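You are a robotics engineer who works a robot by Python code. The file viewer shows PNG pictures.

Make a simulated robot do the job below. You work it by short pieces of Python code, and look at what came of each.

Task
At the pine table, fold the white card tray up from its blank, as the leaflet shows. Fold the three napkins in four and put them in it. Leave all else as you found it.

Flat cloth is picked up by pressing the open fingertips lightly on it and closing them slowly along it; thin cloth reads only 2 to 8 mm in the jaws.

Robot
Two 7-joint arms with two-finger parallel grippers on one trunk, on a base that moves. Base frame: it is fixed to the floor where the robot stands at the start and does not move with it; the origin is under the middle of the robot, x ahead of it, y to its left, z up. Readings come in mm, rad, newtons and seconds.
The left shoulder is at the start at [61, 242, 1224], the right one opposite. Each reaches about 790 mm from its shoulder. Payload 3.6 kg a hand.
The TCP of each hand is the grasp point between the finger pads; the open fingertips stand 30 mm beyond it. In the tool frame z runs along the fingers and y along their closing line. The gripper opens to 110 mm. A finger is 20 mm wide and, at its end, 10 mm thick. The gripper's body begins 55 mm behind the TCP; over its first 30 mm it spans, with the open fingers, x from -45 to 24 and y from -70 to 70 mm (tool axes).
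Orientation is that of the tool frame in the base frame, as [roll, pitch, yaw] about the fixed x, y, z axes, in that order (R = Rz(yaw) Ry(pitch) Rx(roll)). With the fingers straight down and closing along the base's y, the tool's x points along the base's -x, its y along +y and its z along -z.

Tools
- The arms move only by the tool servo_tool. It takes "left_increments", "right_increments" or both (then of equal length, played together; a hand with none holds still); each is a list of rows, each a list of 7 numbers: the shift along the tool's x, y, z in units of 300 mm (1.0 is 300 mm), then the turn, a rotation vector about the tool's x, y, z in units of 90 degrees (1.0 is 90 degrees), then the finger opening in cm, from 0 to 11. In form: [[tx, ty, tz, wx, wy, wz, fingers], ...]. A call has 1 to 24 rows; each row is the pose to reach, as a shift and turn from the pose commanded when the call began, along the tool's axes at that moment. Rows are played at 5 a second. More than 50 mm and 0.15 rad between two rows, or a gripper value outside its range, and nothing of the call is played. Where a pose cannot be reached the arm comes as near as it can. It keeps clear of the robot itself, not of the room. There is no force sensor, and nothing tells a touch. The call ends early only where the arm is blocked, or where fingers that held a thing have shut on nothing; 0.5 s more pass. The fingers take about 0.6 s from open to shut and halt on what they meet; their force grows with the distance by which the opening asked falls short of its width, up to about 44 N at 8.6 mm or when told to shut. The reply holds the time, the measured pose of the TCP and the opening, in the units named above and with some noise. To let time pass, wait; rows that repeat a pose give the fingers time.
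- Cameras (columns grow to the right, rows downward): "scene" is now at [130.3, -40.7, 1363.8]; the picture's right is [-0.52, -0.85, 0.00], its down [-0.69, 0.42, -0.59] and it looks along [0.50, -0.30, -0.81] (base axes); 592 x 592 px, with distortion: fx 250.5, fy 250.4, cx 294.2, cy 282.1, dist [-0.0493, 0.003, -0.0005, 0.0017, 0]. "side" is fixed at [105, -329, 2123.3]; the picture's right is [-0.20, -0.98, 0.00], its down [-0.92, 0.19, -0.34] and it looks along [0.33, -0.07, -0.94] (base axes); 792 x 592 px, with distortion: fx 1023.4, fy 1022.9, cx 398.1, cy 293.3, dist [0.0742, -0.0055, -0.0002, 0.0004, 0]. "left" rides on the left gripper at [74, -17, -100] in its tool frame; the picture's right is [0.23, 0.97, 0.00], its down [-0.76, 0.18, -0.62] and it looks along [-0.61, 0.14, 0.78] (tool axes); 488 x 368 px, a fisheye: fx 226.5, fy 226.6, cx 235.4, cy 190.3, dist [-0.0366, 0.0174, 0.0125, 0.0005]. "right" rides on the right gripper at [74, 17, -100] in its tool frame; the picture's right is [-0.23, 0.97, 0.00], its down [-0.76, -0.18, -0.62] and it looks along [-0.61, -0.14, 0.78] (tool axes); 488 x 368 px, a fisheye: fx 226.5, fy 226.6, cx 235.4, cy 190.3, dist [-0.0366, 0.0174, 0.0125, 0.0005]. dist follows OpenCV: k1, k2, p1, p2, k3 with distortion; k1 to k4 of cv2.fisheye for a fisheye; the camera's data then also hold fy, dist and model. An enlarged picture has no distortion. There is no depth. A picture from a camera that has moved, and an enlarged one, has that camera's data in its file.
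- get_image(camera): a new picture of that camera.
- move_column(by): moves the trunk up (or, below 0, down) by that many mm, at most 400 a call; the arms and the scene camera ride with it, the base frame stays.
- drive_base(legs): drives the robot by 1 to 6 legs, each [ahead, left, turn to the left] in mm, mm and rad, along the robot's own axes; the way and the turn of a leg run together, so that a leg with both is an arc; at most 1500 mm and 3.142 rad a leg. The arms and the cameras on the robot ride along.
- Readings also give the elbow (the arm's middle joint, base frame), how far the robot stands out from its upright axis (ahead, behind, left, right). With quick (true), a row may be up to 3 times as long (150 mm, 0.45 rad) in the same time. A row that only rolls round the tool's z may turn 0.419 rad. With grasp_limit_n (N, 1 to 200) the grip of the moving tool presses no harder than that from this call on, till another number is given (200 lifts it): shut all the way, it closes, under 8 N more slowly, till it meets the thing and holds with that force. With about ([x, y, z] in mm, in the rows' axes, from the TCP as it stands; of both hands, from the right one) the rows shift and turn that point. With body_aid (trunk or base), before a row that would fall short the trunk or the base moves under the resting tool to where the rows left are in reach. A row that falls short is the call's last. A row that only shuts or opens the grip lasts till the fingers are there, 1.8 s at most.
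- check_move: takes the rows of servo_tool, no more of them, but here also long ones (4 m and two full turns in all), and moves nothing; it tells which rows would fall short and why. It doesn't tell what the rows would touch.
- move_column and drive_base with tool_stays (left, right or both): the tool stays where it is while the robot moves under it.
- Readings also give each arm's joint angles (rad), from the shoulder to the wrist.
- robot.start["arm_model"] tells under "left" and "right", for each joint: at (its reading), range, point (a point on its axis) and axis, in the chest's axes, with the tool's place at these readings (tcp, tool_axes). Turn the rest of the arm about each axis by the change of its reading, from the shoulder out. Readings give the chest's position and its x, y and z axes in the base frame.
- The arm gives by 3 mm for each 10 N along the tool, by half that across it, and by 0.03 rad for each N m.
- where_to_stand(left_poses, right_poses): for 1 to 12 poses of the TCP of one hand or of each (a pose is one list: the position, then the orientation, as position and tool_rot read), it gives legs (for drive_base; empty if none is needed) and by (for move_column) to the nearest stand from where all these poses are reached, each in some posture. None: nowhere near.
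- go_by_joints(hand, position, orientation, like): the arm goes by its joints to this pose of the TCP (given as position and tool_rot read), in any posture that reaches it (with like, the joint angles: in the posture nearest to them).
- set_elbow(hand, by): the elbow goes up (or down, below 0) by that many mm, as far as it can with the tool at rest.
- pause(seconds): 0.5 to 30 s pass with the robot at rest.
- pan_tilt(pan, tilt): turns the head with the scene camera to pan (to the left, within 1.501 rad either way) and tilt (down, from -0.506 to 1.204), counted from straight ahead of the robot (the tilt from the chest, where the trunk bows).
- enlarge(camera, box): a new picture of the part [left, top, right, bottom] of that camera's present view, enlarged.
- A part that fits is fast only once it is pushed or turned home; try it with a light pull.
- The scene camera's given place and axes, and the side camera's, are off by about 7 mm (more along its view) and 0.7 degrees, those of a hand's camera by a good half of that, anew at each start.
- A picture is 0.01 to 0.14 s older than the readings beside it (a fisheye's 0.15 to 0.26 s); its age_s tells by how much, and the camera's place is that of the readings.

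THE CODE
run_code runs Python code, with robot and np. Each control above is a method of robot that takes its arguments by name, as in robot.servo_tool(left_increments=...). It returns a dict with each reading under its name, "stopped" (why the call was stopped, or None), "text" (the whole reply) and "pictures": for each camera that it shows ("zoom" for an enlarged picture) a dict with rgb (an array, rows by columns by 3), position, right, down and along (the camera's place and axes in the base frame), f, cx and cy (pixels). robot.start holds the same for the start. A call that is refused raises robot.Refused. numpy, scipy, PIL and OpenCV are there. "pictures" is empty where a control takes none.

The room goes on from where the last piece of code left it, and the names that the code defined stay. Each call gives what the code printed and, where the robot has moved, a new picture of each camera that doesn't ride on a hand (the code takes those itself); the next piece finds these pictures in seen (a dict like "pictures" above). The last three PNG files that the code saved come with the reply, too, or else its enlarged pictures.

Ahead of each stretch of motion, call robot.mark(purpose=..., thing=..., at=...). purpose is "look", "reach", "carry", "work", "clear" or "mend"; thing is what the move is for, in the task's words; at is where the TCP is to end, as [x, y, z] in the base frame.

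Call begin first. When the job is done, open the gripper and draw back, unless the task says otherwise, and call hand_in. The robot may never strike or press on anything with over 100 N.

Request:
begin()

```text
The code runs in /workdir/runs/start0.
t: 0.0
left_position: [527.9, 32.9, 946.4]
left_tool_rot: [-3.138, 0.007, -3.142]
left_gripper_width: 109.9
left_joint angles: [1.274, 0.155, -1.203, 1.278, 1.813, -2.115, 1.735]
left_elbow: [351.9, 263.2, 1107.9]
right_position: [273.1, -347.0, 971.4]
right_tool_rot: [3.136, -0.005, 3.136]
right_gripper_width: 109.9
right_joint angles: [-0.122, 1.866, -0.182, 2.501, -2.089, 1.278, -2.513]
right_elbow: [108.9, -542.0, 1300.1]
trunk travel left (down, up): [-339.0, 424.0]
robot x, y, heading: [-1.5, 1.7, -0.003]
stands out: [580.0, 270.0, 340.0, 620.0]
chest position: [41.9, -0.2, 1225.5]
chest axes: [[0.9933, 0.0, -0.1152], [0.0, 1.0, 0.0002], [0.1152, -0.0002, 0.9933]]
head pan, tilt: [-0.548, 0.946]
at 0 s; pictures: scene, side
```

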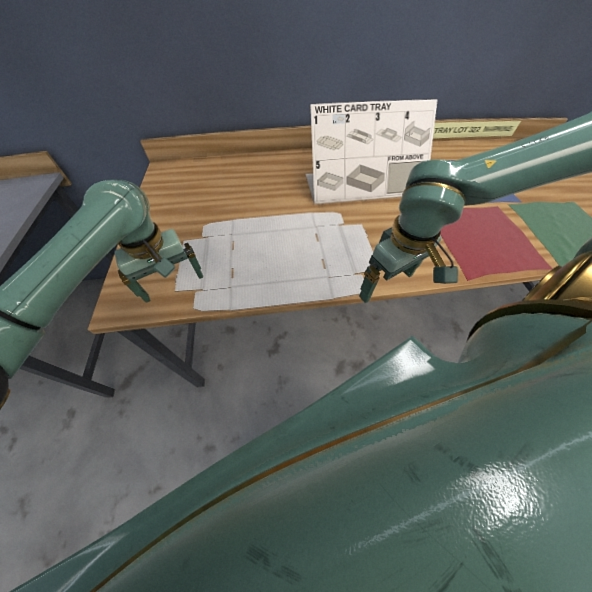

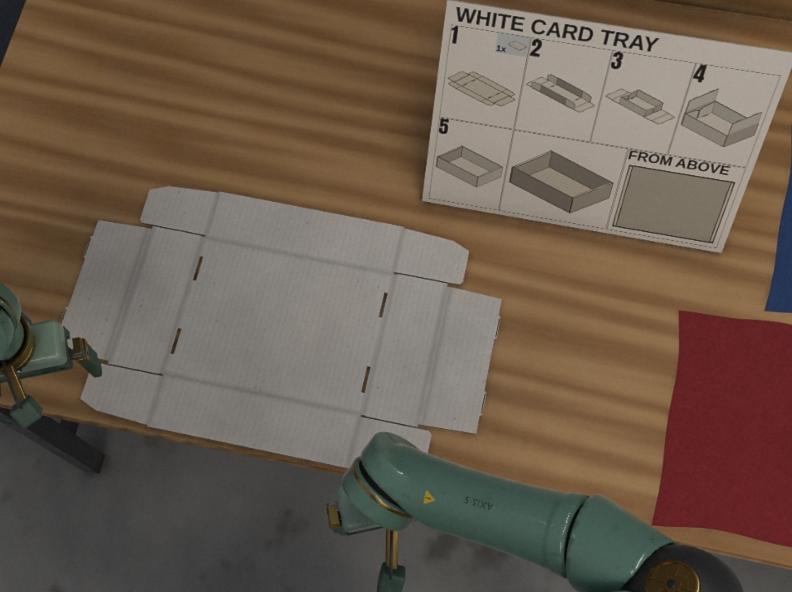

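```python
from PIL import Image
import json
print(robot.start.keys())
print(robot.start["arm_model"])
def save(p,name):
    Image.fromarray(p['rgb']).save(name)
r=robot.enlarge(camera="side",box=[420,0,792,270]); save(r['pictures']['zoom'],'leaf.png'); print(r['text']); print({k:v for k,v in r['pictures']['zoom'].items() if k!='rgb'})
r=robot.enlarge(camera="side",box=[430,20,620,150]); save(r['pictures']['zoom'],'leaf1.png')
r=robot.enlarge(camera="side",box=[590,40,792,180]); save(r['pictures']['zoom'],'leaf2.png')
```

```text
dict_keys(['stopped', 'text', 't', 'left_position', 'left_tool_rot', 'left_gripper_width', 'left_joint angles', 'left_elbow', 'right_position', 'right_tool_rot', 'right_gripper_width', 'right_joint angles', 'right_elbow', 'trunk travel left (down, up)', 'robot x, y, heading', 'stands out', 'chest position', 'chest axes', 'head pan, tilt', 'pictures', 'arm_model'])
{'left': {'at': [1.27409, 0.15464, -1.20288, 1.27723, 1.81252, -2.11604, 1.73538], 'range': [[-1.15192, 2.96706], [-0.40143, 2.56563], [-2.56563, 2.56563], [0.03491, 2.51327], [-2.86234, 2.86234], [-2.86234, 2.86234], [-3.00197, 3.00197]], 'point': [[19.4, 173.9, 0.2], [19.4, 241.9, 0.2], [107.9, 256.3, -26.8], [321.3, 263.1, -81.0], [392.3, 198.0, -72.7], [491.3, 33.9, -32.4], [498.0, 33.6, -87.0]], 'axis': [[0.0, -1.0, 0.0002], [0.2919, 0.0002, 0.9564], [-0.945, -0.154, 0.2885], [-0.2194, -0.3555, -0.9086], [-0.5056, 0.8379, -0.2057], [-0.9089, 0.1445, 0.3911], [-0.1225, 0.0042, 0.9925]], 'slides': [False, False, False, False, False, False, False], 'tcp': [514.6, 33.1, -220.9], 'tool_axes': [[-0.9925, 0.0006, -0.1225], [0.0011, 1.0, -0.0041], [0.1225, -0.0042, -0.9925]]}, 'right': {'at': [-0.122, 1.86646, -0.18186, 2.50088, -2.08898, 1.27688, -2.51415], 'range': [[-1.15192, 2.96706],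 [-0.40143, 2.56563], [-2.56563, 2.56563], [0.03491, 2.51327], [-2.86234, 2.86234], [-2.86234, 2.86234], [-3.00197, 3.00197]], 'point': [[19.4, -173.5, 0.2], [19.4, -241.5, 0.3], [22.7, -331.0, 27.3], [58.3, -541.5, 82.1], [131.2, -491.6, 42.9], [237.5, -347.6, -36.6], [243.6, -347.3, -91.3]], 'axis': [[0.0, -1.0, 0.0002], [-0.9926, 0.0, 0.1213], [0.0353, -0.9565, 0.2894], [0.2936, 0.2868, 0.9119], [0.5427, 0.7353, -0.406], [-0.4465, 0.7067, -0.5488], [0.1103, 0.0055, -0.9939]], 'slides': [False, False, False, False, False, False, False], 'tcp': [258.5, -346.6, -225.4], 'tool_axes': [[-0.9939, 0.0059, -0.1102], [0.0052, 1.0, 0.0062], [0.1103, 0.0055, -0.9939]]}}
2.15 times; it has an f, cx and cy of its own
{'position': array([ 105. , -329. , 2123.3]), 'right': array([-0.203 , -0.9792,  0.    ]), 'down': array([-0.9214,  0.1911, -0.3383]), 'along': array([ 0.3313, -0.0687, -0.941 ]), 'f': 2203.5, 'cx': -46.8, 'cy': 632.4, 'age_s': 0.048}
at 0 s; pictures: leaf.png, leaf1.png, leaf2.png
```

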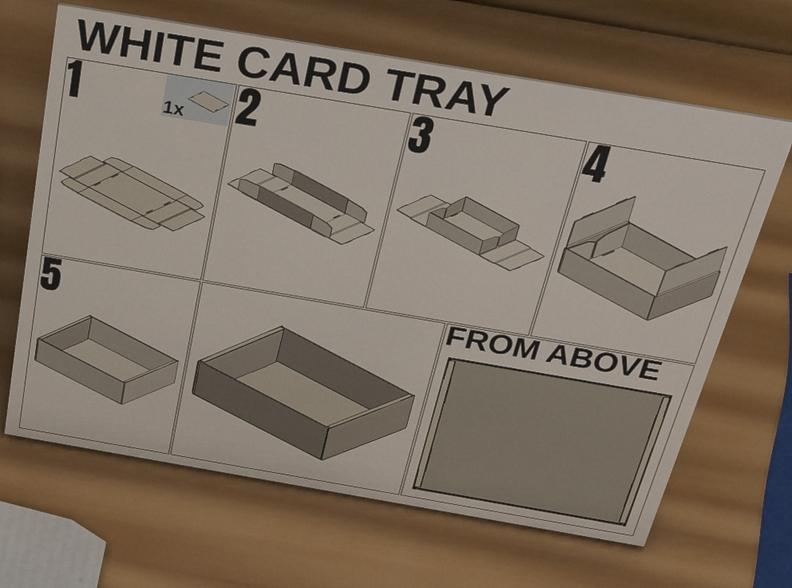

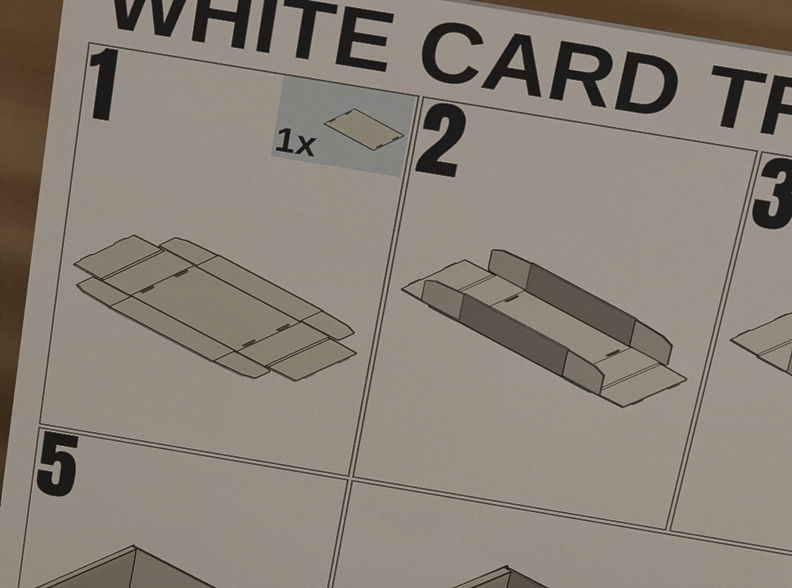

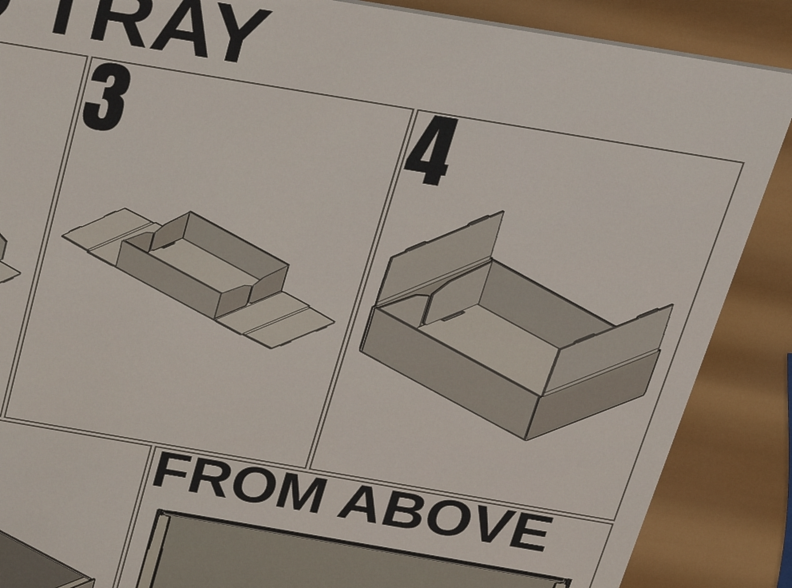

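```python
r=robot.enlarge(camera="side",box=[50,160,290,450]); save(r['pictures']['zoom'],'b1.png'); B1=r['pictures']['zoom']
r=robot.enlarge(camera="side",box=[290,200,530,480]); save(r['pictures']['zoom'],'b2.png'); B2=r['pictures']['zoom']
r=robot.enlarge(camera="scene",box=[400,90,592,300]); save(r['pictures']['zoom'],'b3.png'); B3=r['pictures']['zoom']
for p in (B1,B2,B3): print({k:v for k,v in p.items() if k!='rgb'}, p['rgb'].shape)
print({k:v for k,v in robot.start['pictures']['scene'].items() if k!='rgb'})
```

```text
{'position': array([ 105. , -329. , 2123.3]), 'right': array([-0.203 , -0.9792,  0.    ]), 'down': array([-0.9214,  0.1911, -0.3383]), 'along': array([ 0.3313, -0.0687, -0.941 ]), 'f': 2076.9, 'cx': 820.9, 'cy': 270.1, 'age_s': 0.048} (588, 792, 3)
{'position': array([ 105. , -329. , 2123.3]), 'right': array([-0.203 , -0.9792,  0.    ]), 'down': array([-0.9214,  0.1911, -0.3383]), 'along': array([ 0.3313, -0.0687, -0.941 ]), 'f': 2150.2, 'cx': 371.0, 'cy': 195.9, 'age_s': 0.048} (588, 792, 3)
{'position': array([ 130.3,  -40.7, 1363.8]), 'right': array([-5.206e-01, -8.538e-01,  1.000e-04]), 'down': array([-0.6924,  0.4221, -0.5851]), 'along': array([ 0.4996, -0.3047, -0.8109]), 'f': 639.4, 'cx': -259.5, 'cy': 542.3, 'age_s': 0.044} (592, 592, 3)
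{'position': array([ 130.3,  -40.7, 1363.8]), 'right': array([-5.206e-01, -8.538e-01,  1.000e-04]), 'down': array([-0.6924,  0.4221, -0.5851]), 'along': array([ 0.4996, -0.3047, -0.8109]), 'f': 250.5, 'cx': 294.2, 'cy': 282.1, 'fy': 250.4, 'dist': array([-0.0493,  0.003 , -0.0005,  0.0017,  0.    ]), 'model': 'radial', 'age_s': 0.044}
at 0 s; pictures: b1.png, b2.png, b3.png
```

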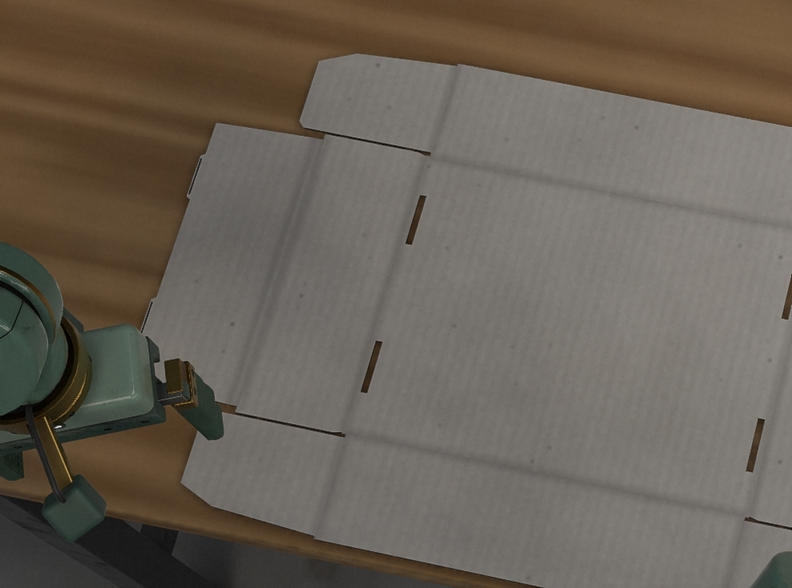

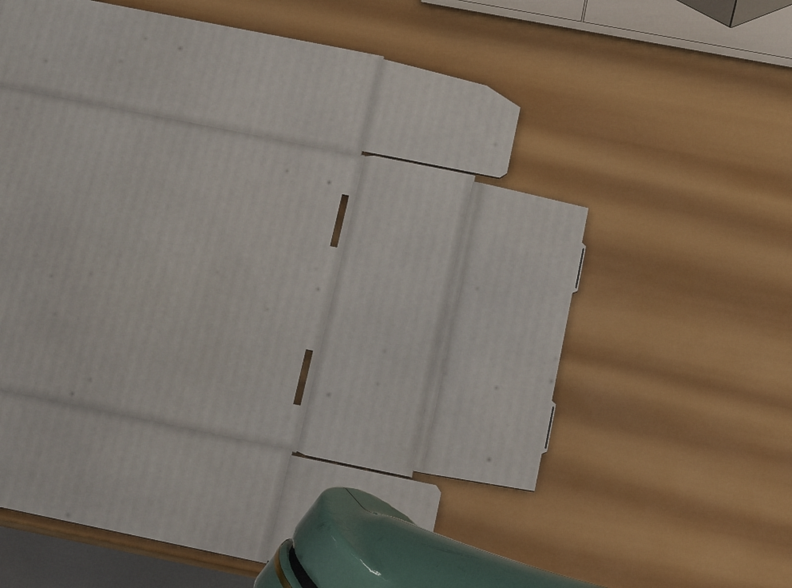

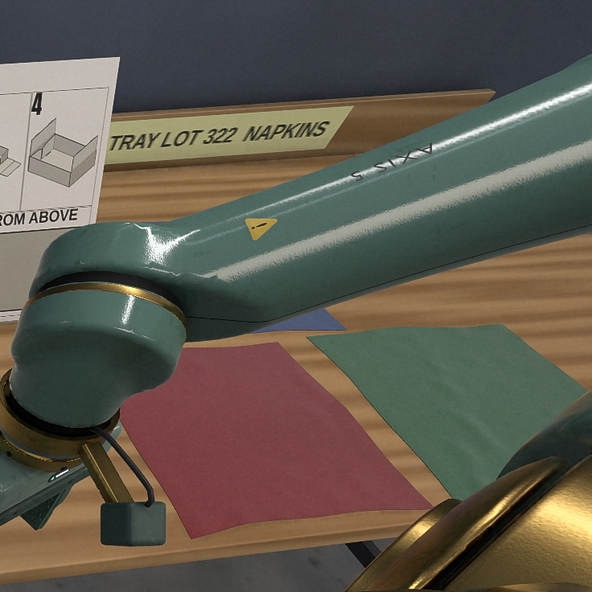

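```python
import cv2
from scipy.spatial.transform import Rotation as Rot
from scipy.optimize import least_squares
np.set_printoptions(precision=3,suppress=True,linewidth=160)
def Kof(p): return np.array([[p['f'],0,p['cx']],[0,p.get('fy',p['f']),p['cy']],[0,0,1.]])
def Rof(p): 
    M=np.array([p['right'],p['down'],p['along']],float)
    u,s,vt=np.linalg.svd(M); return u@vt
def ray(p,uv):
    uv=np.array(uv,float).reshape(-1,1,2); K=Kof(p)
    if 'dist' in p and p['dist'] is not None and np.any(np.array(p['dist'])!=0):
        d=np.array(p['dist'],float)
        if p.get('model')=='fisheye' or len(d)==4: n=cv2.fisheye.undistortPoints(uv,K,d)
        else: n=cv2.undistortPointsIter(uv,K,d,None,None,(cv2.TERM_CRITERIA_COUNT|cv2.TERM_CRITERIA_EPS,100,1e-9))
    else: n=cv2.undistortPoints(uv,K,None)
    n=n.reshape(-1,2); v=np.c_[n,np.ones(len(n))]@Rof(p)
    return v/np.linalg.norm(v,axis=1,keepdims=True)
def onz(p,uv,z):
    d=ray(p,uv); o=np.array(p['position'],float); t=(z-o[2])/d[:,2]
    return o+d*t[:,None]
def proj(p,X):
    X=np.array(X,float).reshape(-1,3); c=(X-np.array(p['position']))@Rof(p).T; K=Kof(p)
    if 'dist' in p and p['dist'] is not None and np.any(np.array(p['dist'])!=0):
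        d=np.array(p['dist'],float)
        if p.get('model')=='fisheye' or len(d)==4: uv,_=cv2.fisheye.projectPoints(c.reshape(-1,1,3),np.zeros(3),np.zeros(3),K,d)
        else: uv,_=cv2.projectPoints(c,np.zeros(3),np.zeros(3),K,d)
    else: uv,_=cv2.projectPoints(c,np.zeros(3),np.zeros(3),K,None)
    return uv.reshape(-1,2)
def tri(obs):
    A=np.zeros((3,3));b=np.zeros(3);L=[]
    for p,uv in obs:
        d=ray(p,uv)[0];o=np.array(p['position'],float);M=np.eye(3)-np.outer(d,d);A+=M;b+=M@o;L.append((M,o))
    X=np.linalg.solve(A,b); return X,[round(float(np.linalg.norm(M@(X-o))),1) for M,o in L]
def img(c):
    r=robot.get_image(camera=c); return r['pictures'][c]
def zoom(c,box):
    return robot.enlarge(camera=c,box=[int(b) for b in box])['pictures']['zoom']
def up(p,name,s=2,box=None):
    a=p['rgb'] if isinstance(p,dict) else p
    if box is not None: a=a[box[1]:box[3],box[0]:box[2]]
    Image.fromarray(cv2.resize(a,None,fx=s,fy=s,interpolation=cv2.INTER_CUBIC)).save(name)
L0=img('left');R0=img('right')
up(L0,'l.png');up(R0,'r.png')
print({k:v for k,v in L0.items() if k!='rgb'})
S0=zoom('scene',[160,170,400,330]); up(S0,'s.png',1.5); print({k:v for k,v in S0.items() if k!='rgb'})
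```

```text
{'position': array([ 453.9,   16.5, 1045.3]), 'right': array([-0.227,  0.974, -0.005]), 'down': array([0.757, 0.179, 0.628]), 'along': array([ 0.613,  0.139, -0.778]), 'f': 226.5, 'cx': 235.4, 'cy': 190.3, 'fy': 226.6, 'dist': array([-0.037,  0.017,  0.013,  0.001]), 'model': 'fisheye', 'age_s': 0.24}
{'position': array([ 130.3,  -40.7, 1363.8]), 'right': array([-0.521, -0.854,  0.   ]), 'down': array([-0.692,  0.422, -0.585]), 'along': array([ 0.5  , -0.305, -0.811]), 'f': 604.2, 'cx': 332.7, 'cy': 375.8, 'age_s': 0.044}
at 0 s; pictures: l.png, r.png, s.png
```

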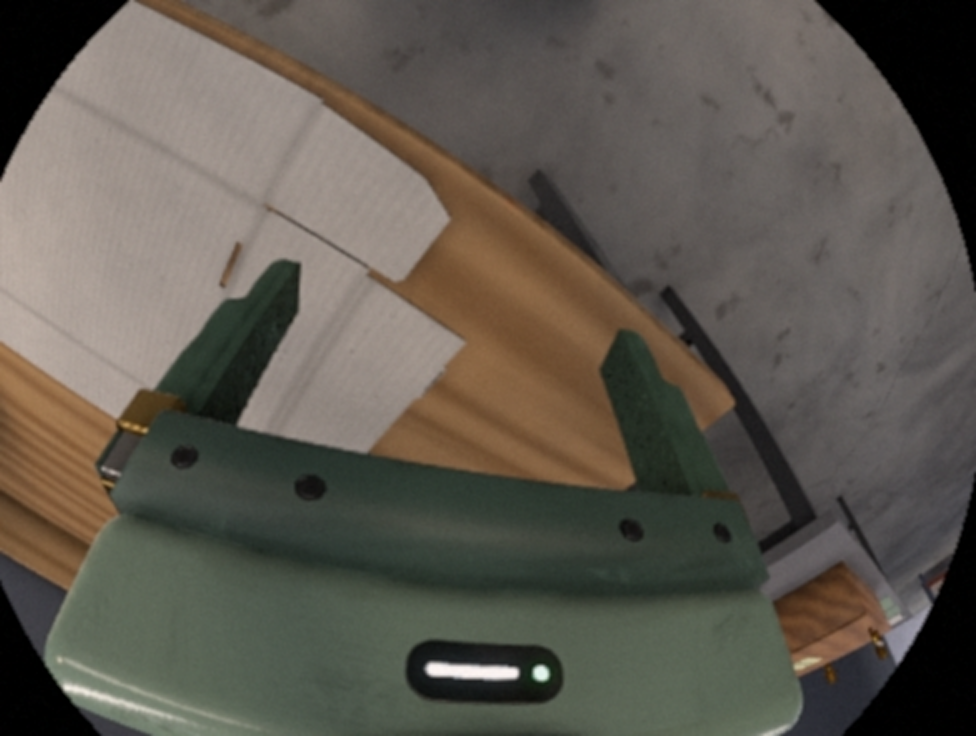

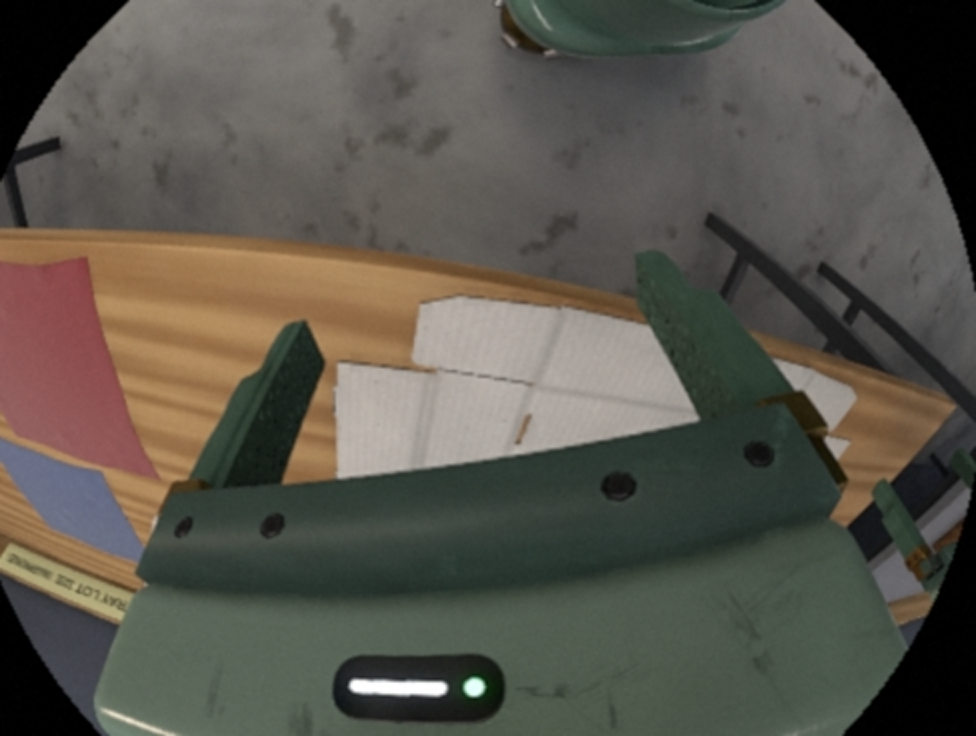

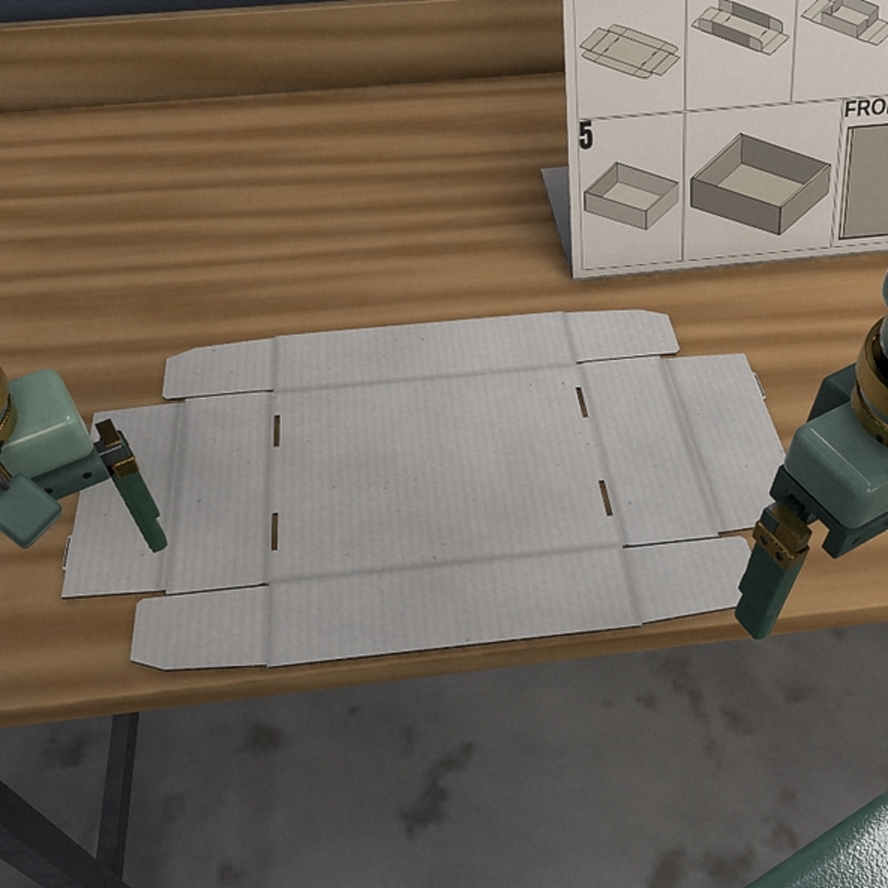

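```python
def s15(u,v): return ((u+0.5)/1.5-0.5,(v+0.5)/1.5-0.5)
def h2(u,v): return ((u+0.5)/2-0.5,(v+0.5)/2-0.5)
F={
'slotLF':[(B1,(416,220)),(S0,s15(277,431))],
'slotLN':[(B1,(372,367)),(S0,s15(275,531)),(L0,h2(230,264))],
'slotRF':[(B2,(340,221)),(S0,s15(582,402))],
'slotRN':[(B2,(303,377)),(S0,s15(606,498)),(R0,h2(523,430))],
'cLF':[(B1,(430,154)),(S0,s15(273,391))],
'cLN':[(B1,(344,435)),(S0,s15(268,584)),(L0,h2(268,207))],
'cRF':[(B2,(362,153)),(S0,s15(577,362))],
'cRN':[(B2,(293,454)),(S0,s15(623,547)),(R0,h2(533,383))],
'wLF':[(B1,(458,65)),(S0,s15(275,336))],
'wLN':[(B1,(314,537)),(S0,s15(268,667)),(L0,h2(323,100))],
'wRF':[(B2,(384,57)),(S0,s15(563,311))],
'iLF':[(B1,(217,123)),(S0,s15(94,412))],
'iRF':[(B2,(588,208)),(S0,s15(745,353))],
'iRN':[(B2,(535,490)),(R0,h2(338,362))],
'iLN':[(S0,s15(62,598)),(L0,h2(465,343))],
'earLN':[(B1,(181,483)),(S0,s15(131,660)),(L0,h2(450,219))],
}
for k,o in F.items():
    X,e=tri(o); print(k,X,e)
```

```text
slotLF [ 650.762 -160.332  839.721] [8.0, 8.0]
slotLN [ 574.88  -114.427  812.863] [15.2, 8.9, 9.5]
slotRF [ 558.17  -394.337  826.202] [10.9, 10.9]
slotRN [ 464.407 -351.542  814.751] [10.5, 13.1, 6.6]
cLF [ 696.62  -175.968  838.049] [7.9, 7.9]
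cLN [535.511 -90.397 807.803] [16.3, 9.2, 10.1]
cRF [ 599.938 -417.357  827.806] [10.7, 10.7]
cRN [ 418.093 -335.871  814.415] [11.1, 13.9, 6.2]
wLF [ 757.235 -204.068  839.8  ] [7.9, 7.9]
wLN [472.571 -63.66  802.917] [15.4, 10.0, 7.8]
wRF [ 662.702 -444.789  828.21 ] [10.7, 10.7]
iLF [741.789 -41.394 846.711] [5.9, 5.9]
iRF [ 536.695 -553.632  822.005] [10.9, 10.9]
iRN [ 365.782 -481.402  794.391] [7.6, 7.6]
iLN [604.081  43.095 819.263] [3.3, 3.3]
earLN [515.951  13.677 829.375] [14.8, 4.1, 12.3]
at 0 s; pictures: none, as the robot has not moved
```

```python
a=zoom('left',[150,40,250,190]); save(a,'z1.png'); print(a['rgb'].shape,a['f'])
b=zoom('right',[160,130,290,240]); save(b,'z2.png')
c=zoom('scene',[170,245,250,320]); save(c,'z3.png')
```

```text
(488, 488, 3) 576.2
at 0 s; pictures: z1.png, z2.png, z3.png
```

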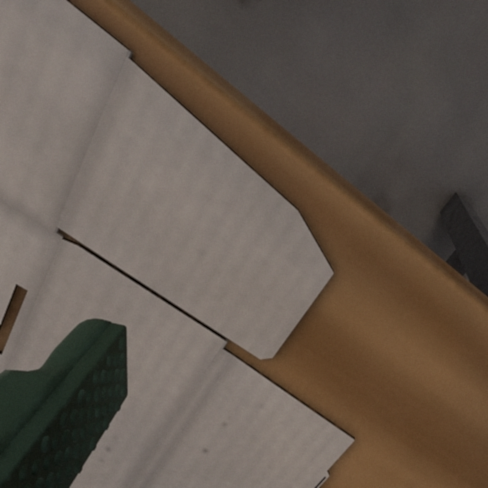

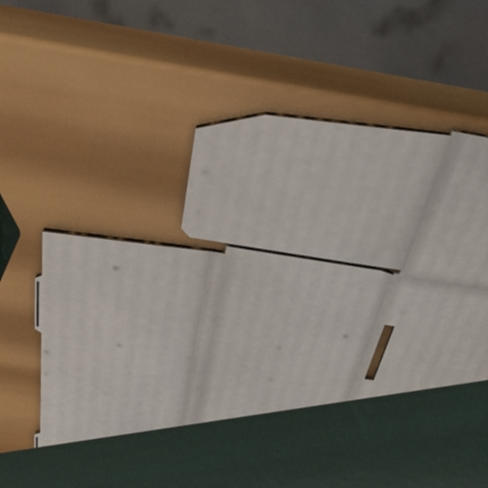

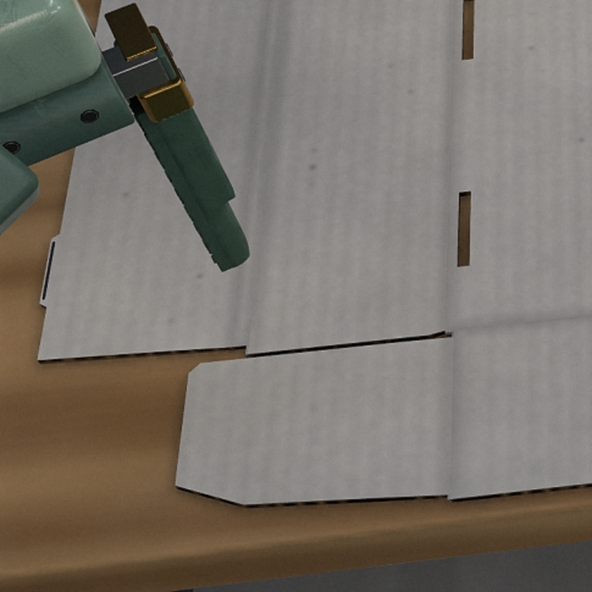

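```python
ZL0,ZR0,ZS_LN=a,b,c
ZS_LF=zoom('scene',[170,200,250,275]); save(ZS_LF,'z1.png')
ZS_RF=zoom('scene',[300,195,380,270]); save(ZS_RF,'z2.png')
ZS_RN=zoom('scene',[305,240,385,315]); save(ZS_RN,'z3.png')
```

```text
at 0 s; pictures: z1.png, z2.png, z3.png
```

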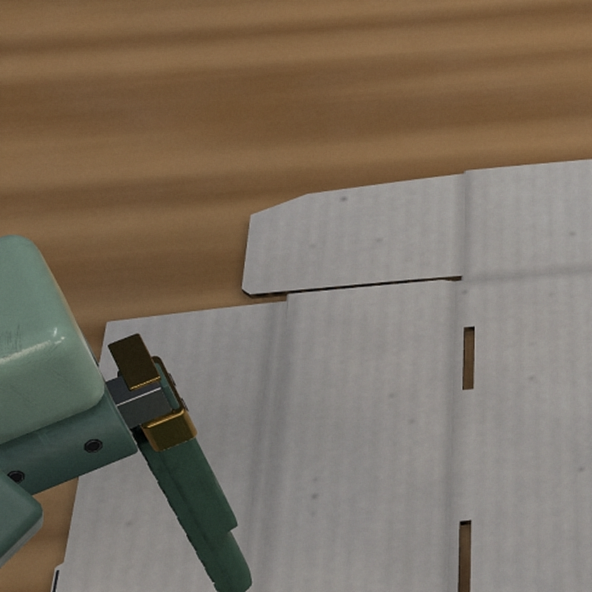

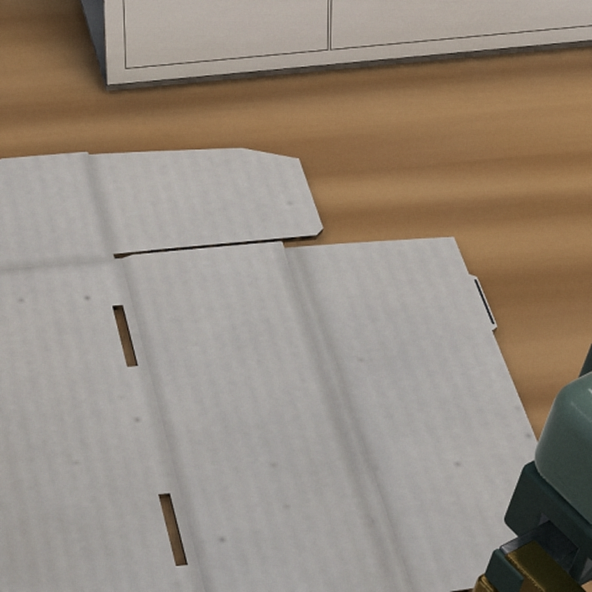

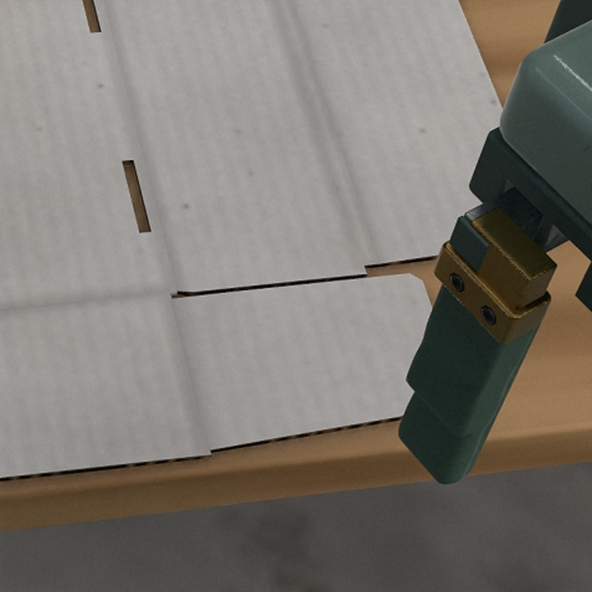

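```python
ZD_LF=zoom('side',[70,175,250,310]); save(ZD_LF,'z1.png')
ZD_LN=zoom('side',[40,300,220,435]); save(ZD_LN,'z2.png')
ZD_R=zoom('side',[340,215,520,450]); save(ZD_R,'z3.png')
```

```text
at 0 s; pictures: z1.png, z2.png, z3.png
```

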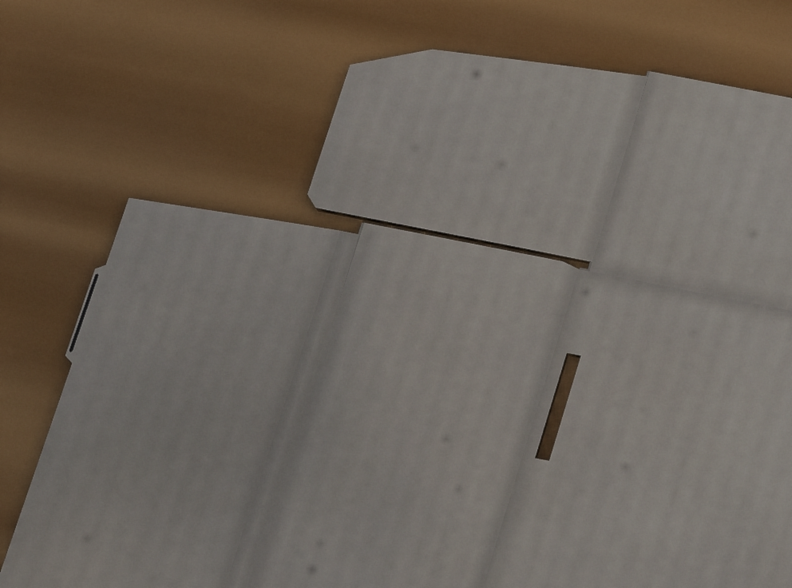

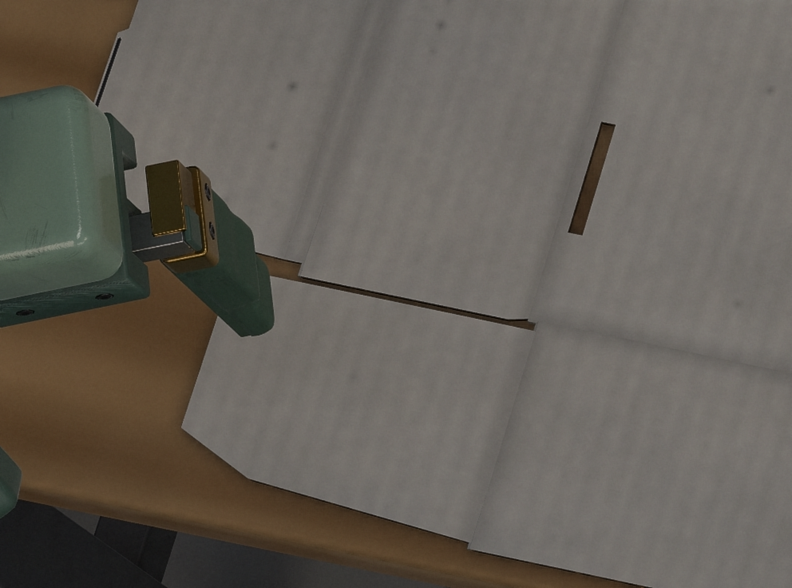

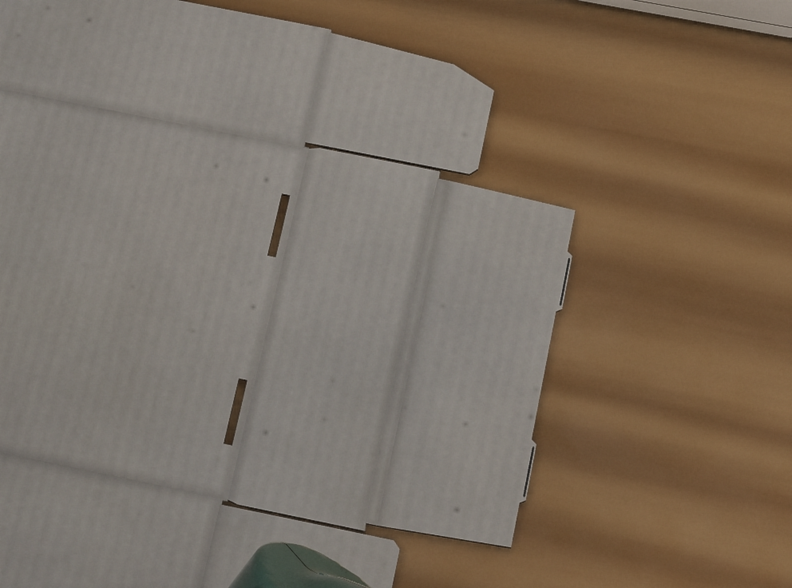

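```python
OBS={
'sLN':[('scene',ZS_LN,(464,229)),('side',ZD_LN,(592,179))],
'sLNn':[('scene',ZS_LN,(463,266)),('side',ZD_LN,(575.5,233.5)),('left',ZL0,(21,287))],
'sLF':[('scene',ZS_LF,(469,358)),('side',ZD_LF,(558,406.5))],
'sRF':[('scene',ZS_RF,(124.5,336)),('side',ZD_R,(278.5,225))],
'sRN':[('scene',ZS_RF,(173,529)),('scene',ZS_RN,(136,196)),('side',ZD_R,(235,412)),('right',ZR0,(379.5,352.5))],
'iLN':[('scene',ZS_LN,(38,360)),('left',ZL0,(354,439))],
'oLN':[('scene',ZS_LN,(246,354)),('side',ZD_LN,(299,275)),('left',ZL0,(223,347))],
'e1LN':[('scene',ZS_LN,(176,486)),('side',ZD_LN,(181,428)),('left',ZL0,(334,273))],
'e2LN':[('scene',ZS_LN,(245,504)),('side',ZD_LN,(248,478)),('left',ZL0,(299,210))],
'wLN':[('scene',ZS_LN,(448,498)),('side',ZD_LN,(468,547)),('left',ZL0,(132,52))],
'e1LF':[('scene',ZS_LF,(251,214)),('side',ZD_LF,(350,65))],
'e2LF':[('scene',ZS_LF,(308,194)),('side',ZD_LF,(432,49))],
'wLF':[('scene',ZS_LF,(465,171)),('side',ZD_LF,(648,71))],
'oLF':[('scene',ZS_LF,(288,294)),('side',ZD_LF,(362,223))],
'iLF':[('scene',ZS_LF,(107,322)),('side',ZD_LF,(129,198))],
'wRF':[('scene',ZS_RF,(88,152)),('side',ZD_R,(331,30))],
'e2RF':[('scene',ZS_RF,(243,148)),('side',ZD_R,(454,64))],
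'e1RF':[('scene',ZS_RF,(299,158)),('side',ZD_R,(494,91))],
'oRF':[('scene',ZS_RF,(283,241)),('side',ZD_R,(440,171))],
'iRF':[('scene',ZS_RF,(454,237)),('side',ZD_R,(575,211))],
'iRN':[('side',ZD_R,(511,546)),('right',ZR0,(43,231))],
'oRN':[('scene',ZS_RN,(367,273)),('side',ZD_R,(365,530)),('right',ZR0,(226,246))],
'wRN':[('scene',ZS_RN,(212,454)),('right',ZR0,(452,132))],
}
CAMS=['scene','side','left','right']
CAL={c:np.zeros(6) for c in CAMS}
def fix(p,c,cal=None):
    # correction in the camera's own axes (valid for hand cams & head cam when they move)
    x=CAL[c] if cal is None else cal
    Rm=Rof(p); q=dict(p)
    q['position']=np.array(p['position'],float)+x[:3]@Rm
    Rn=Rot.from_rotvec(x[3:]).as_matrix().T@Rm
    q['right'],q['down'],q['along']=Rn; return q
def toolR(rot): return Rot.from_euler('xyz',rot).as_matrix()
st0=robot.start
def tp(st,h,v): return np.array(st[h+'_position'])+toolR(st[h+'_tool_rot'])@np.array(v,float)
print({k:v for k,v in ZL0.items() if k!='rgb'})
names=list(OBS)
KN=[] # known points: (cam,pic,uv,X,sigma_mm)
def ba(OBS,KN,flat,verbose=True):
    names=list(OBS)
    X0=np.array([tri([(p,uv) for c,p,uv in OBS[n]])[0] for n in names])
    def res(v):
        cal={c:v[6*i:6*i+6] for i,c in enumerate(CAMS)}; X=v[24:].reshape(-1,3); r=[]
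        for i,n in enumerate(names):
            for c,p,uv in OBS[n]: r+=list((proj(fix(p,c,cal[c]),X[i])[0]-uv)/1.0)
        for c,p,uv,Xk,s in KN:
            d=np.linalg.norm(np.array(Xk)-p['position'])
            r+=list((proj(fix(p,c,cal[c]),Xk)[0]-uv)*d/p['f']/s)
        for c in CAMS:
            k=1 if c in('scene','side') else 0.6
            r+=list(cal[c][:3]/(np.array([4.5,4.5,7])*k))+list(cal[c][3:]/(0.008*k))
        z=np.array([X[names.index(n),2] for n in flat]); r+=list((z-z.mean())/0.2)
        return np.array(r)
    s=least_squares(res,np.r_[np.zeros(24),X0.ravel()],x_scale=np.r_[np.tile([1,1,1,.002,.002,.002],4),np.ones(X0.size)])
    for i,c in enumerate(CAMS): CAL[c]=s.x[6*i:6*i+6].copy()
    cov=np.linalg.inv(s.jac.T@s.jac); sd=np.sqrt(np.diag(cov))[24:].reshape(-1,3)
    P=dict(zip(names,s.x[24:].reshape(-1,3)))
    if verbose:
        print('cost',s.cost,len(s.fun))
        for c in CAMS: print(c,CAL[c][:3],np.degrees(CAL[c][3:]))
        for i,n in enumerate(names): print(n,P[n].round(1),sd[i].round(1),[ (proj(fix(p,c),P[n])[0]-uv).round(1).tolist() for c,p,uv in OBS[n]])
    return P
P=ba(OBS,KN,['sLN','sLNn','sLF','sRF','sRN'])
```

```text
{'position': array([ 453.9,   16.5, 1045.3]), 'right': array([-0.227,  0.974, -0.005]), 'down': array([0.757, 0.179, 0.628]), 'along': array([ 0.613,  0.139, -0.778]), 'f': 576.2, 'cx': 360.3, 'cy': 488.5, 'age_s': 0.24}
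cost 19.65984226052532 137
scene [-0.728  2.475 -5.956] [-0.653 -0.077  0.466]
side [-2.777 -1.348 -0.038] [ 0.487 -0.315  0.818]
left [-0.067 -2.84   1.817] [ 0.303  0.114 -0.169]
right [-0.786  2.966 -0.529] [-0.272 -0.029 -0.091]
sLN [ 583.6 -110.5  804. ] [3.1 2.1 3.6] [[0.2, 0.3], [-0.1, -0.2]]
sLNn [ 567.2 -102.9  804. ] [3.1 2.1 3.6] [[0.2, 0.4], [-0.4, -0.2], [-0.5, 0.2]]
sLF [ 681.9 -155.2  804.1] [3.6 2.2 3.6] [[-0.1, 0.8], [0.2, -0.4]]
sRF [ 573.3 -394.   804. ] [3.3 2.5 3.6] [[0.2, -0.3], [-0.3, 0.1]]
sRN [ 475.  -349.1  804. ] [2.8 2.3 3.6] [[-0.1, 0.4], [0.4, -0.1], [-0.6, -0.1], [-0.2, 0.4]]
iLN [599.3  46.8 817.9] [5.  2.6 6.1] [[0.3, -0.2], [0.5, 0.1]]
oLN [572.3 -18.1 805.4] [3.1 2.2 3.7] [[0.2, -1.5], [-0.3, -1.0], [1.5, -2.6]]
e1LN [531.2  22.6 805.3] [3.  2.3 3.8] [[-0.2, -0.3], [0.6, 0.8], [0.3, 0.9]]
e2LN [511.3   4.5 805.3] [2.9 2.2 3.7] [[-0.7, 0.2], [0.4, 0.9], [-0.7, 0.8]]
wLN [476.6 -57.4 803.4] [2.7 2.1 3.6] [[-0.0, 0.8], [-0.3, -0.2], [-0.6, 0.2]]
e1LF [ 814.6 -106.7  807.3] [4.4 2.5 4. ] [[0.1, 0.0], [-0.1, -0.0]]
e2LF [ 815.  -133.7  806.1] [4.4 2.5 4. ] [[-0.2, -0.0], [0.2, 0.1]]
wLF [ 791.9 -201.7  805.4] [4.3 2.4 4. ] [[-0.1, -0.0], [0.1, 0.0]]
oLF [ 758.  -102.9  806.2] [4.1 2.4 3.9] [[-0.1, -0.0], [0.1, 0.0]]
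iLF [783.4 -30.1 806.2] [4.2 2.6 4. ] [[0.2, 0.0], [-0.1, -0.0]]
wRF [ 680.5 -447.4  804.7] [3.9 2.9 4.1] [[-0.1, -0.0], [0.1, 0.1]]
e2RF [ 644.9 -510.3  804.5] [3.9 3.1 4.1] [[-0.6, -0.3], [0.6, 0.6]]
e1RF [ 624.5 -527.8  804.9] [3.8 3.2 4.1] [[0.3, 0.1], [-0.2, -0.2]]
oRF [ 584.7 -487.8  804. ] [3.5 2.9 4. ] [[-0.2, -0.1], [0.2, 0.2]]
iRF [ 546.1 -554.4  803.8] [3.5 3.2 4. ] [[0.1, 0.1], [-0.1, -0.1]]
iRN [ 373.2 -476.   800.9] [2.8 2.9 4. ] [[0.4, 0.2], [0.3, 0.2]]
oRN [ 398.3 -402.9  802. ] [2.7 2.5 3.7] [[0.3, 0.4], [-0.4, -0.4], [-0.2, 0.2]]
wRN [ 364.2 -302.9  804. ] [2.5 2.1 3.6] [[-0.1, -0.5], [0.0, -0.5]]
at 0 s; pictures: none, as the robot has not moved
```

```python
O=(P['sLN']+P['sLF']+P['sRF']+P['sRN'])/4
eu=(P['sLN']+P['sLF']-P['sRF']-P['sRN']); eu[2]=0; eu/=np.linalg.norm(eu); ev=np.array([eu[1],-eu[0],0])
print(O,ev,np.arctan2(ev[1],ev[0]))
def vu(X): X=np.array(X).reshape(-1,3)-O; return np.c_[X@ev,X@eu,X[:,2]+O[2]].round(1)
for n in P: print(n,vu(P[n])[0])
SC=fix(st0['pictures']['scene'],'scene'); SD=fix(st0['pictures']['side'],'side')
print('base corners',vu(onz(fix(ZD_LF,'side'),[(590,266)],804)),vu(onz(fix(ZD_LN,'side'),[(535,325)],804)),vu(onz(fix(ZD_R,'side'),[(305,146),(222,502)],804)))
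print('slot',vu(onz(fix(ZD_LF,'side'),[(567,353),(581,355),(535,458),(549,460)],804)))
print('tab',vu(onz(fix(ZD_LF,'side'),[(106,264),(95,269),(66,355),(71,363)],805)))
print('creases',vu(onz(fix(ZD_LF,'side'),[(359,234),(335,231),(578,290),(700,291),(620,170),(316,208),(308,195)],805)))
print('table edge scene',vu(onz(SC,[(89,330),(200,316),(300,305),(500,282),(150,160),(300,146)],802)))
print('table edge side',vu(onz(SD,[(0,394),(80,412),(340,464),(600,522),(760,555)],802)))
print('leaflet',vu(tri([(SC,(315,204)),(SD,(422,200))])[0]),vu(tri([(SC,(311,104)),(SD,(447,2))])[0]),vu(tri([(SC,(437,99)),(SD,(792,51))])[0]),vu(onz(SD,[(722,252)],802)))
print('red',vu(onz(SD,[(680,311),(653,524)],803)),vu(onz(fix(B3,'scene'),[(191,538),(433,508),(277,342)],803)))
print('green',vu(onz(fix(B3,'scene'),[(306,337),(505,324)],803)))
print('blue',vu(onz(fix(B3,'scene'),[(346,330)],803)),vu(onz(SD,[(766,310)],803)))
print('robot origin',vu([0,0,0]))
print('robot base front',onz(fix(R0,'right'),[(300,27),(340,25),(370,15),(265,22)],100),onz(fix(R0,'right'),[(300,27),(340,25),(370,15),(265,22)],250))
print('legs',vu(onz(SC,[(111,394),(203,384)],0)))
```

```text
[ 578.457 -252.206  804.031] [ 0.91  -0.414  0.   ] -0.42693384914088967
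sLN [-54.  131.1 804. ]
sLNn [-72.1 131.2 804. ]
sLF [ 54.  131.1 804.1]
sRF [  54.  -131.2  804. ]
sRN [ -54.  -131.1  804. ]
iLN [-104.8  280.8  817.9]
oLN [-102.6  210.5  805.4]
e1LN [-156.8  230.6  805.3]
e2LN [-167.4  205.8  805.3]
wLN [-173.4  135.2  803.4]
e1LF [154.7 230.2 807.3]
e2LF [166.2 205.8 806.1]
wLF [173.4 134.4 805.4]
oLF [101.6 210.2 806.2]
iLF [ 94.5 287.  806.2]
wRF [ 173.7 -135.4  804.7]
e2RF [ 167.3 -207.4  804.5]
e1RF [ 156.  -231.8  804.9]
oRF [ 103.2 -211.9  804. ]
iRF [  95.6 -288.5  803.8]
iRN [ -94.1 -288.7  800.9]
oRN [-101.6 -211.8  802. ]
wRN [-174.  -134.9  804. ]
base corners [[103.  134.5 804. ]] [[-102.8  135.   804. ]] [[ 102.5 -135.8  804. ]
 [-103.2 -135.4  804. ]]
slot [[ 72.2 133.4 804. ]
 [ 72.5 128.9 804. ]
 [ 35.4 133.5 804. ]
 [ 35.7 129.  804. ]]
tab [[ 71.2 287.6 805. ]
 [ 68.7 290.5 805. ]
 [ 38.2 290.3 805. ]
 [ 35.9 287.9 805. ]]
creases [[ 98.1 210.5 805. ]
 [ 97.5 218.4 805. ]
 [ 93.7 135.7 805. ]
 [101.4  97.1 805. ]
 [137.3 133.9 805. ]
 [104.1 226.9 805. ]
 [108.  230.8 805. ]]
table edge scene [[-185.3  496.   802. ]
 [-179.2  212.8  802. ]
 [-179.6  -44.4  802. ]
 [-181.2 -615.5  802. ]
 [ 634.6  512.9  802. ]
 [ 646.6 -160.4  802. ]]
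table edge side [[-171.   336.7  802. ]
 [-173.1  226.7  802. ]
 [-170.3 -123.5  802. ]
 [-172.8 -461.5  802. ]
 [-170.  -658.6  802. ]]
leaflet [[ 219.3 -152.8  804.7]] [[ 361.7 -150.4 1069.7]] [[ 370.7 -564.  1069.5]] [[ 227.3 -573.1  802. ]]
red [[ 129.  -527.1  803. ]
 [-161.2 -526.3  803. ]] [[-163.9 -521.3  803. ]
 [-160.2 -808.6  803. ]
 [ 131.9 -812.2  803. ]]
green [[  136.6  -858.2   803. ]
 [  126.2 -1151.3   803. ]]
blue [[ 143.5 -922.8  803. ]] [[ 154.  -638.7  803. ]]
robot origin [[-631.  -10.    0.]]
robot base front [[ 190.804  -53.276  100.   ]
 [ 192.614  129.965  100.   ]
 [ 146.285  289.054  100.   ]
 [ 149.898 -193.185  100.   ]] [[ 192.644  -95.998  250.   ]
 [ 194.175   59.059  250.   ]
 [ 154.972  193.679  250.   ]
 [ 158.029 -214.389  250.   ]]
legs [[-134.   942.7    0. ]
 [-133.7  454.4    0. ]]
at 0 s; pictures: none, as the robot has not moved
```

```python
a=zoom('left',[105,120,165,180]); save(a,'z1.png'); FL1=a
a=zoom('left',[290,155,350,215]); save(a,'z2.png'); FL2=a
a=zoom('scene',[352,262,396,306]); save(a,'z3.png'); FS=a
AM=robot.start['arm_model']
def fk(h,q):
    m=AM[h]; R=np.eye(3); t=np.zeros(3); pts=[]; axs=[]
    for i in range(7):
        p=np.array(m['point'][i]); ax=np.array(m['axis'][i]); ax=ax/np.linalg.norm(ax)
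        pts.append(R@p+t); axs.append(R@ax)
        Ri=Rot.from_rotvec(ax*(q[i]-m['at'][i])).as_matrix()
        t=t+R@(p-Ri@p); R=R@Ri
    return R@np.array(m['tcp'])+t, R@np.array(m['tool_axes']).T, np.array(pts), np.array(axs)
def chest(st): return np.array(st['chest position']), np.array(st['chest axes']).T
c0,C0=chest(st0)
for h in('left','right'):
    p,R,pts,_=fk(h,st0[h+'_joint angles']); print(c0+C0@p, st0[h+'_position'], c0+C0@pts[3], st0[h+'_elbow'])
print(robot.start['pictures']['scene']['position'])
```

```text
[527.418  32.77  946.807] [527.9, 32.9, 946.4] [ 351.698  263.027 1108.055] [351.9, 263.2, 1107.9]
[ 272.474 -346.752  971.691] [273.1, -347.0, 971.4] [ 109.233 -541.757 1300.088] [108.9, -542.0, 1300.1]
[ 130.3  -40.7 1363.8]
at 0 s; pictures: z1.png, z2.png, z3.png
```

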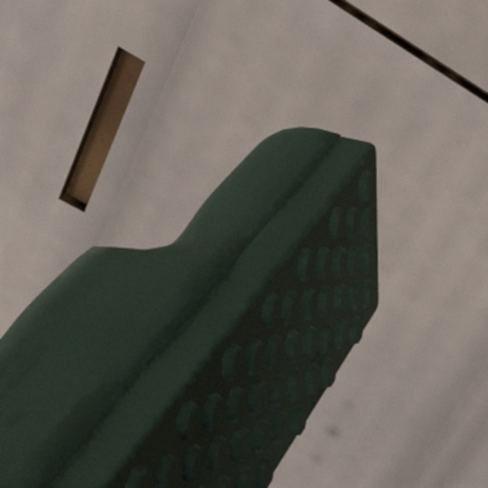

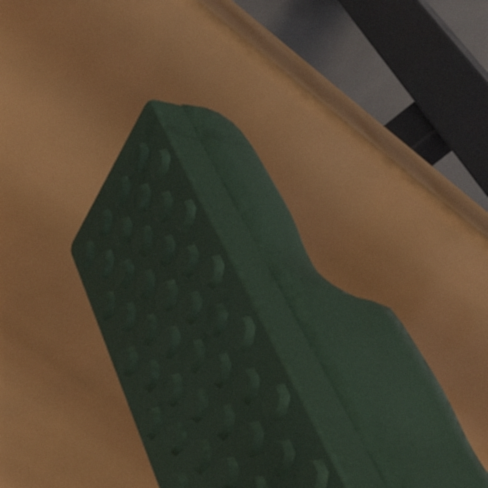

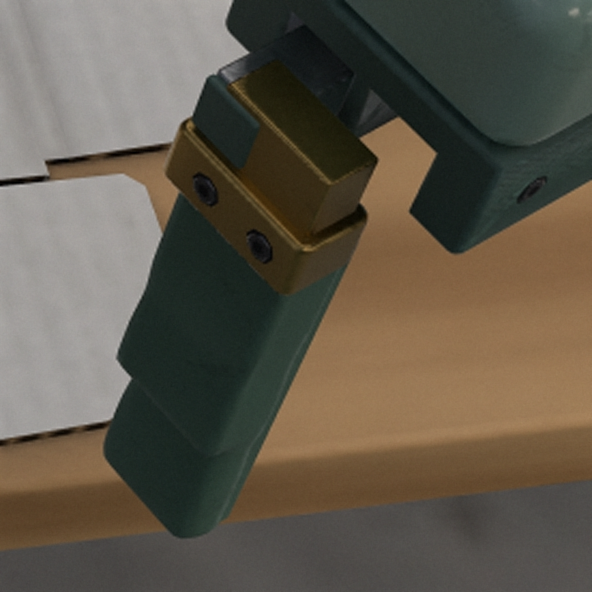

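```python
a=zoom('right',[122,152,182,212]); save(a,'z1.png'); FR1=a
a=zoom('right',[303,115,363,175]); save(a,'z2.png'); FR2=a
for h,ps in(('left',(FL1,FL2)),('right',(FR1,FR2))):
    for p,s in zip(ps,(-1,1)):
        print(h,proj(p,[tp(st0,h,[10,55*s,30]),tp(st0,h,[-10,55*s,30])]).round(1).tolist(),p['f'],p['position'],p['along'])
```

```text
left [[404.7, 131.1], [405.8, 303.7]] 1345.3 [ 453.9   16.5 1045.3] [ 0.613  0.139 -0.778]
left [[190.2, 83.2], [104.7, 242.3]] 1530.6 [ 453.9   16.5 1045.3] [ 0.613  0.139 -0.778]
right [[284.6, 93.5], [370.0, 252.7]] 1533.4 [ 201.  -329.8 1073. ] [ 0.602 -0.14  -0.786]
right [[89.4, 152.9], [89.3, 325.6]] 1349.5 [ 201.  -329.8 1073. ] [ 0.602 -0.14  -0.786]
at 0 s; pictures: z1.png, z2.png
```

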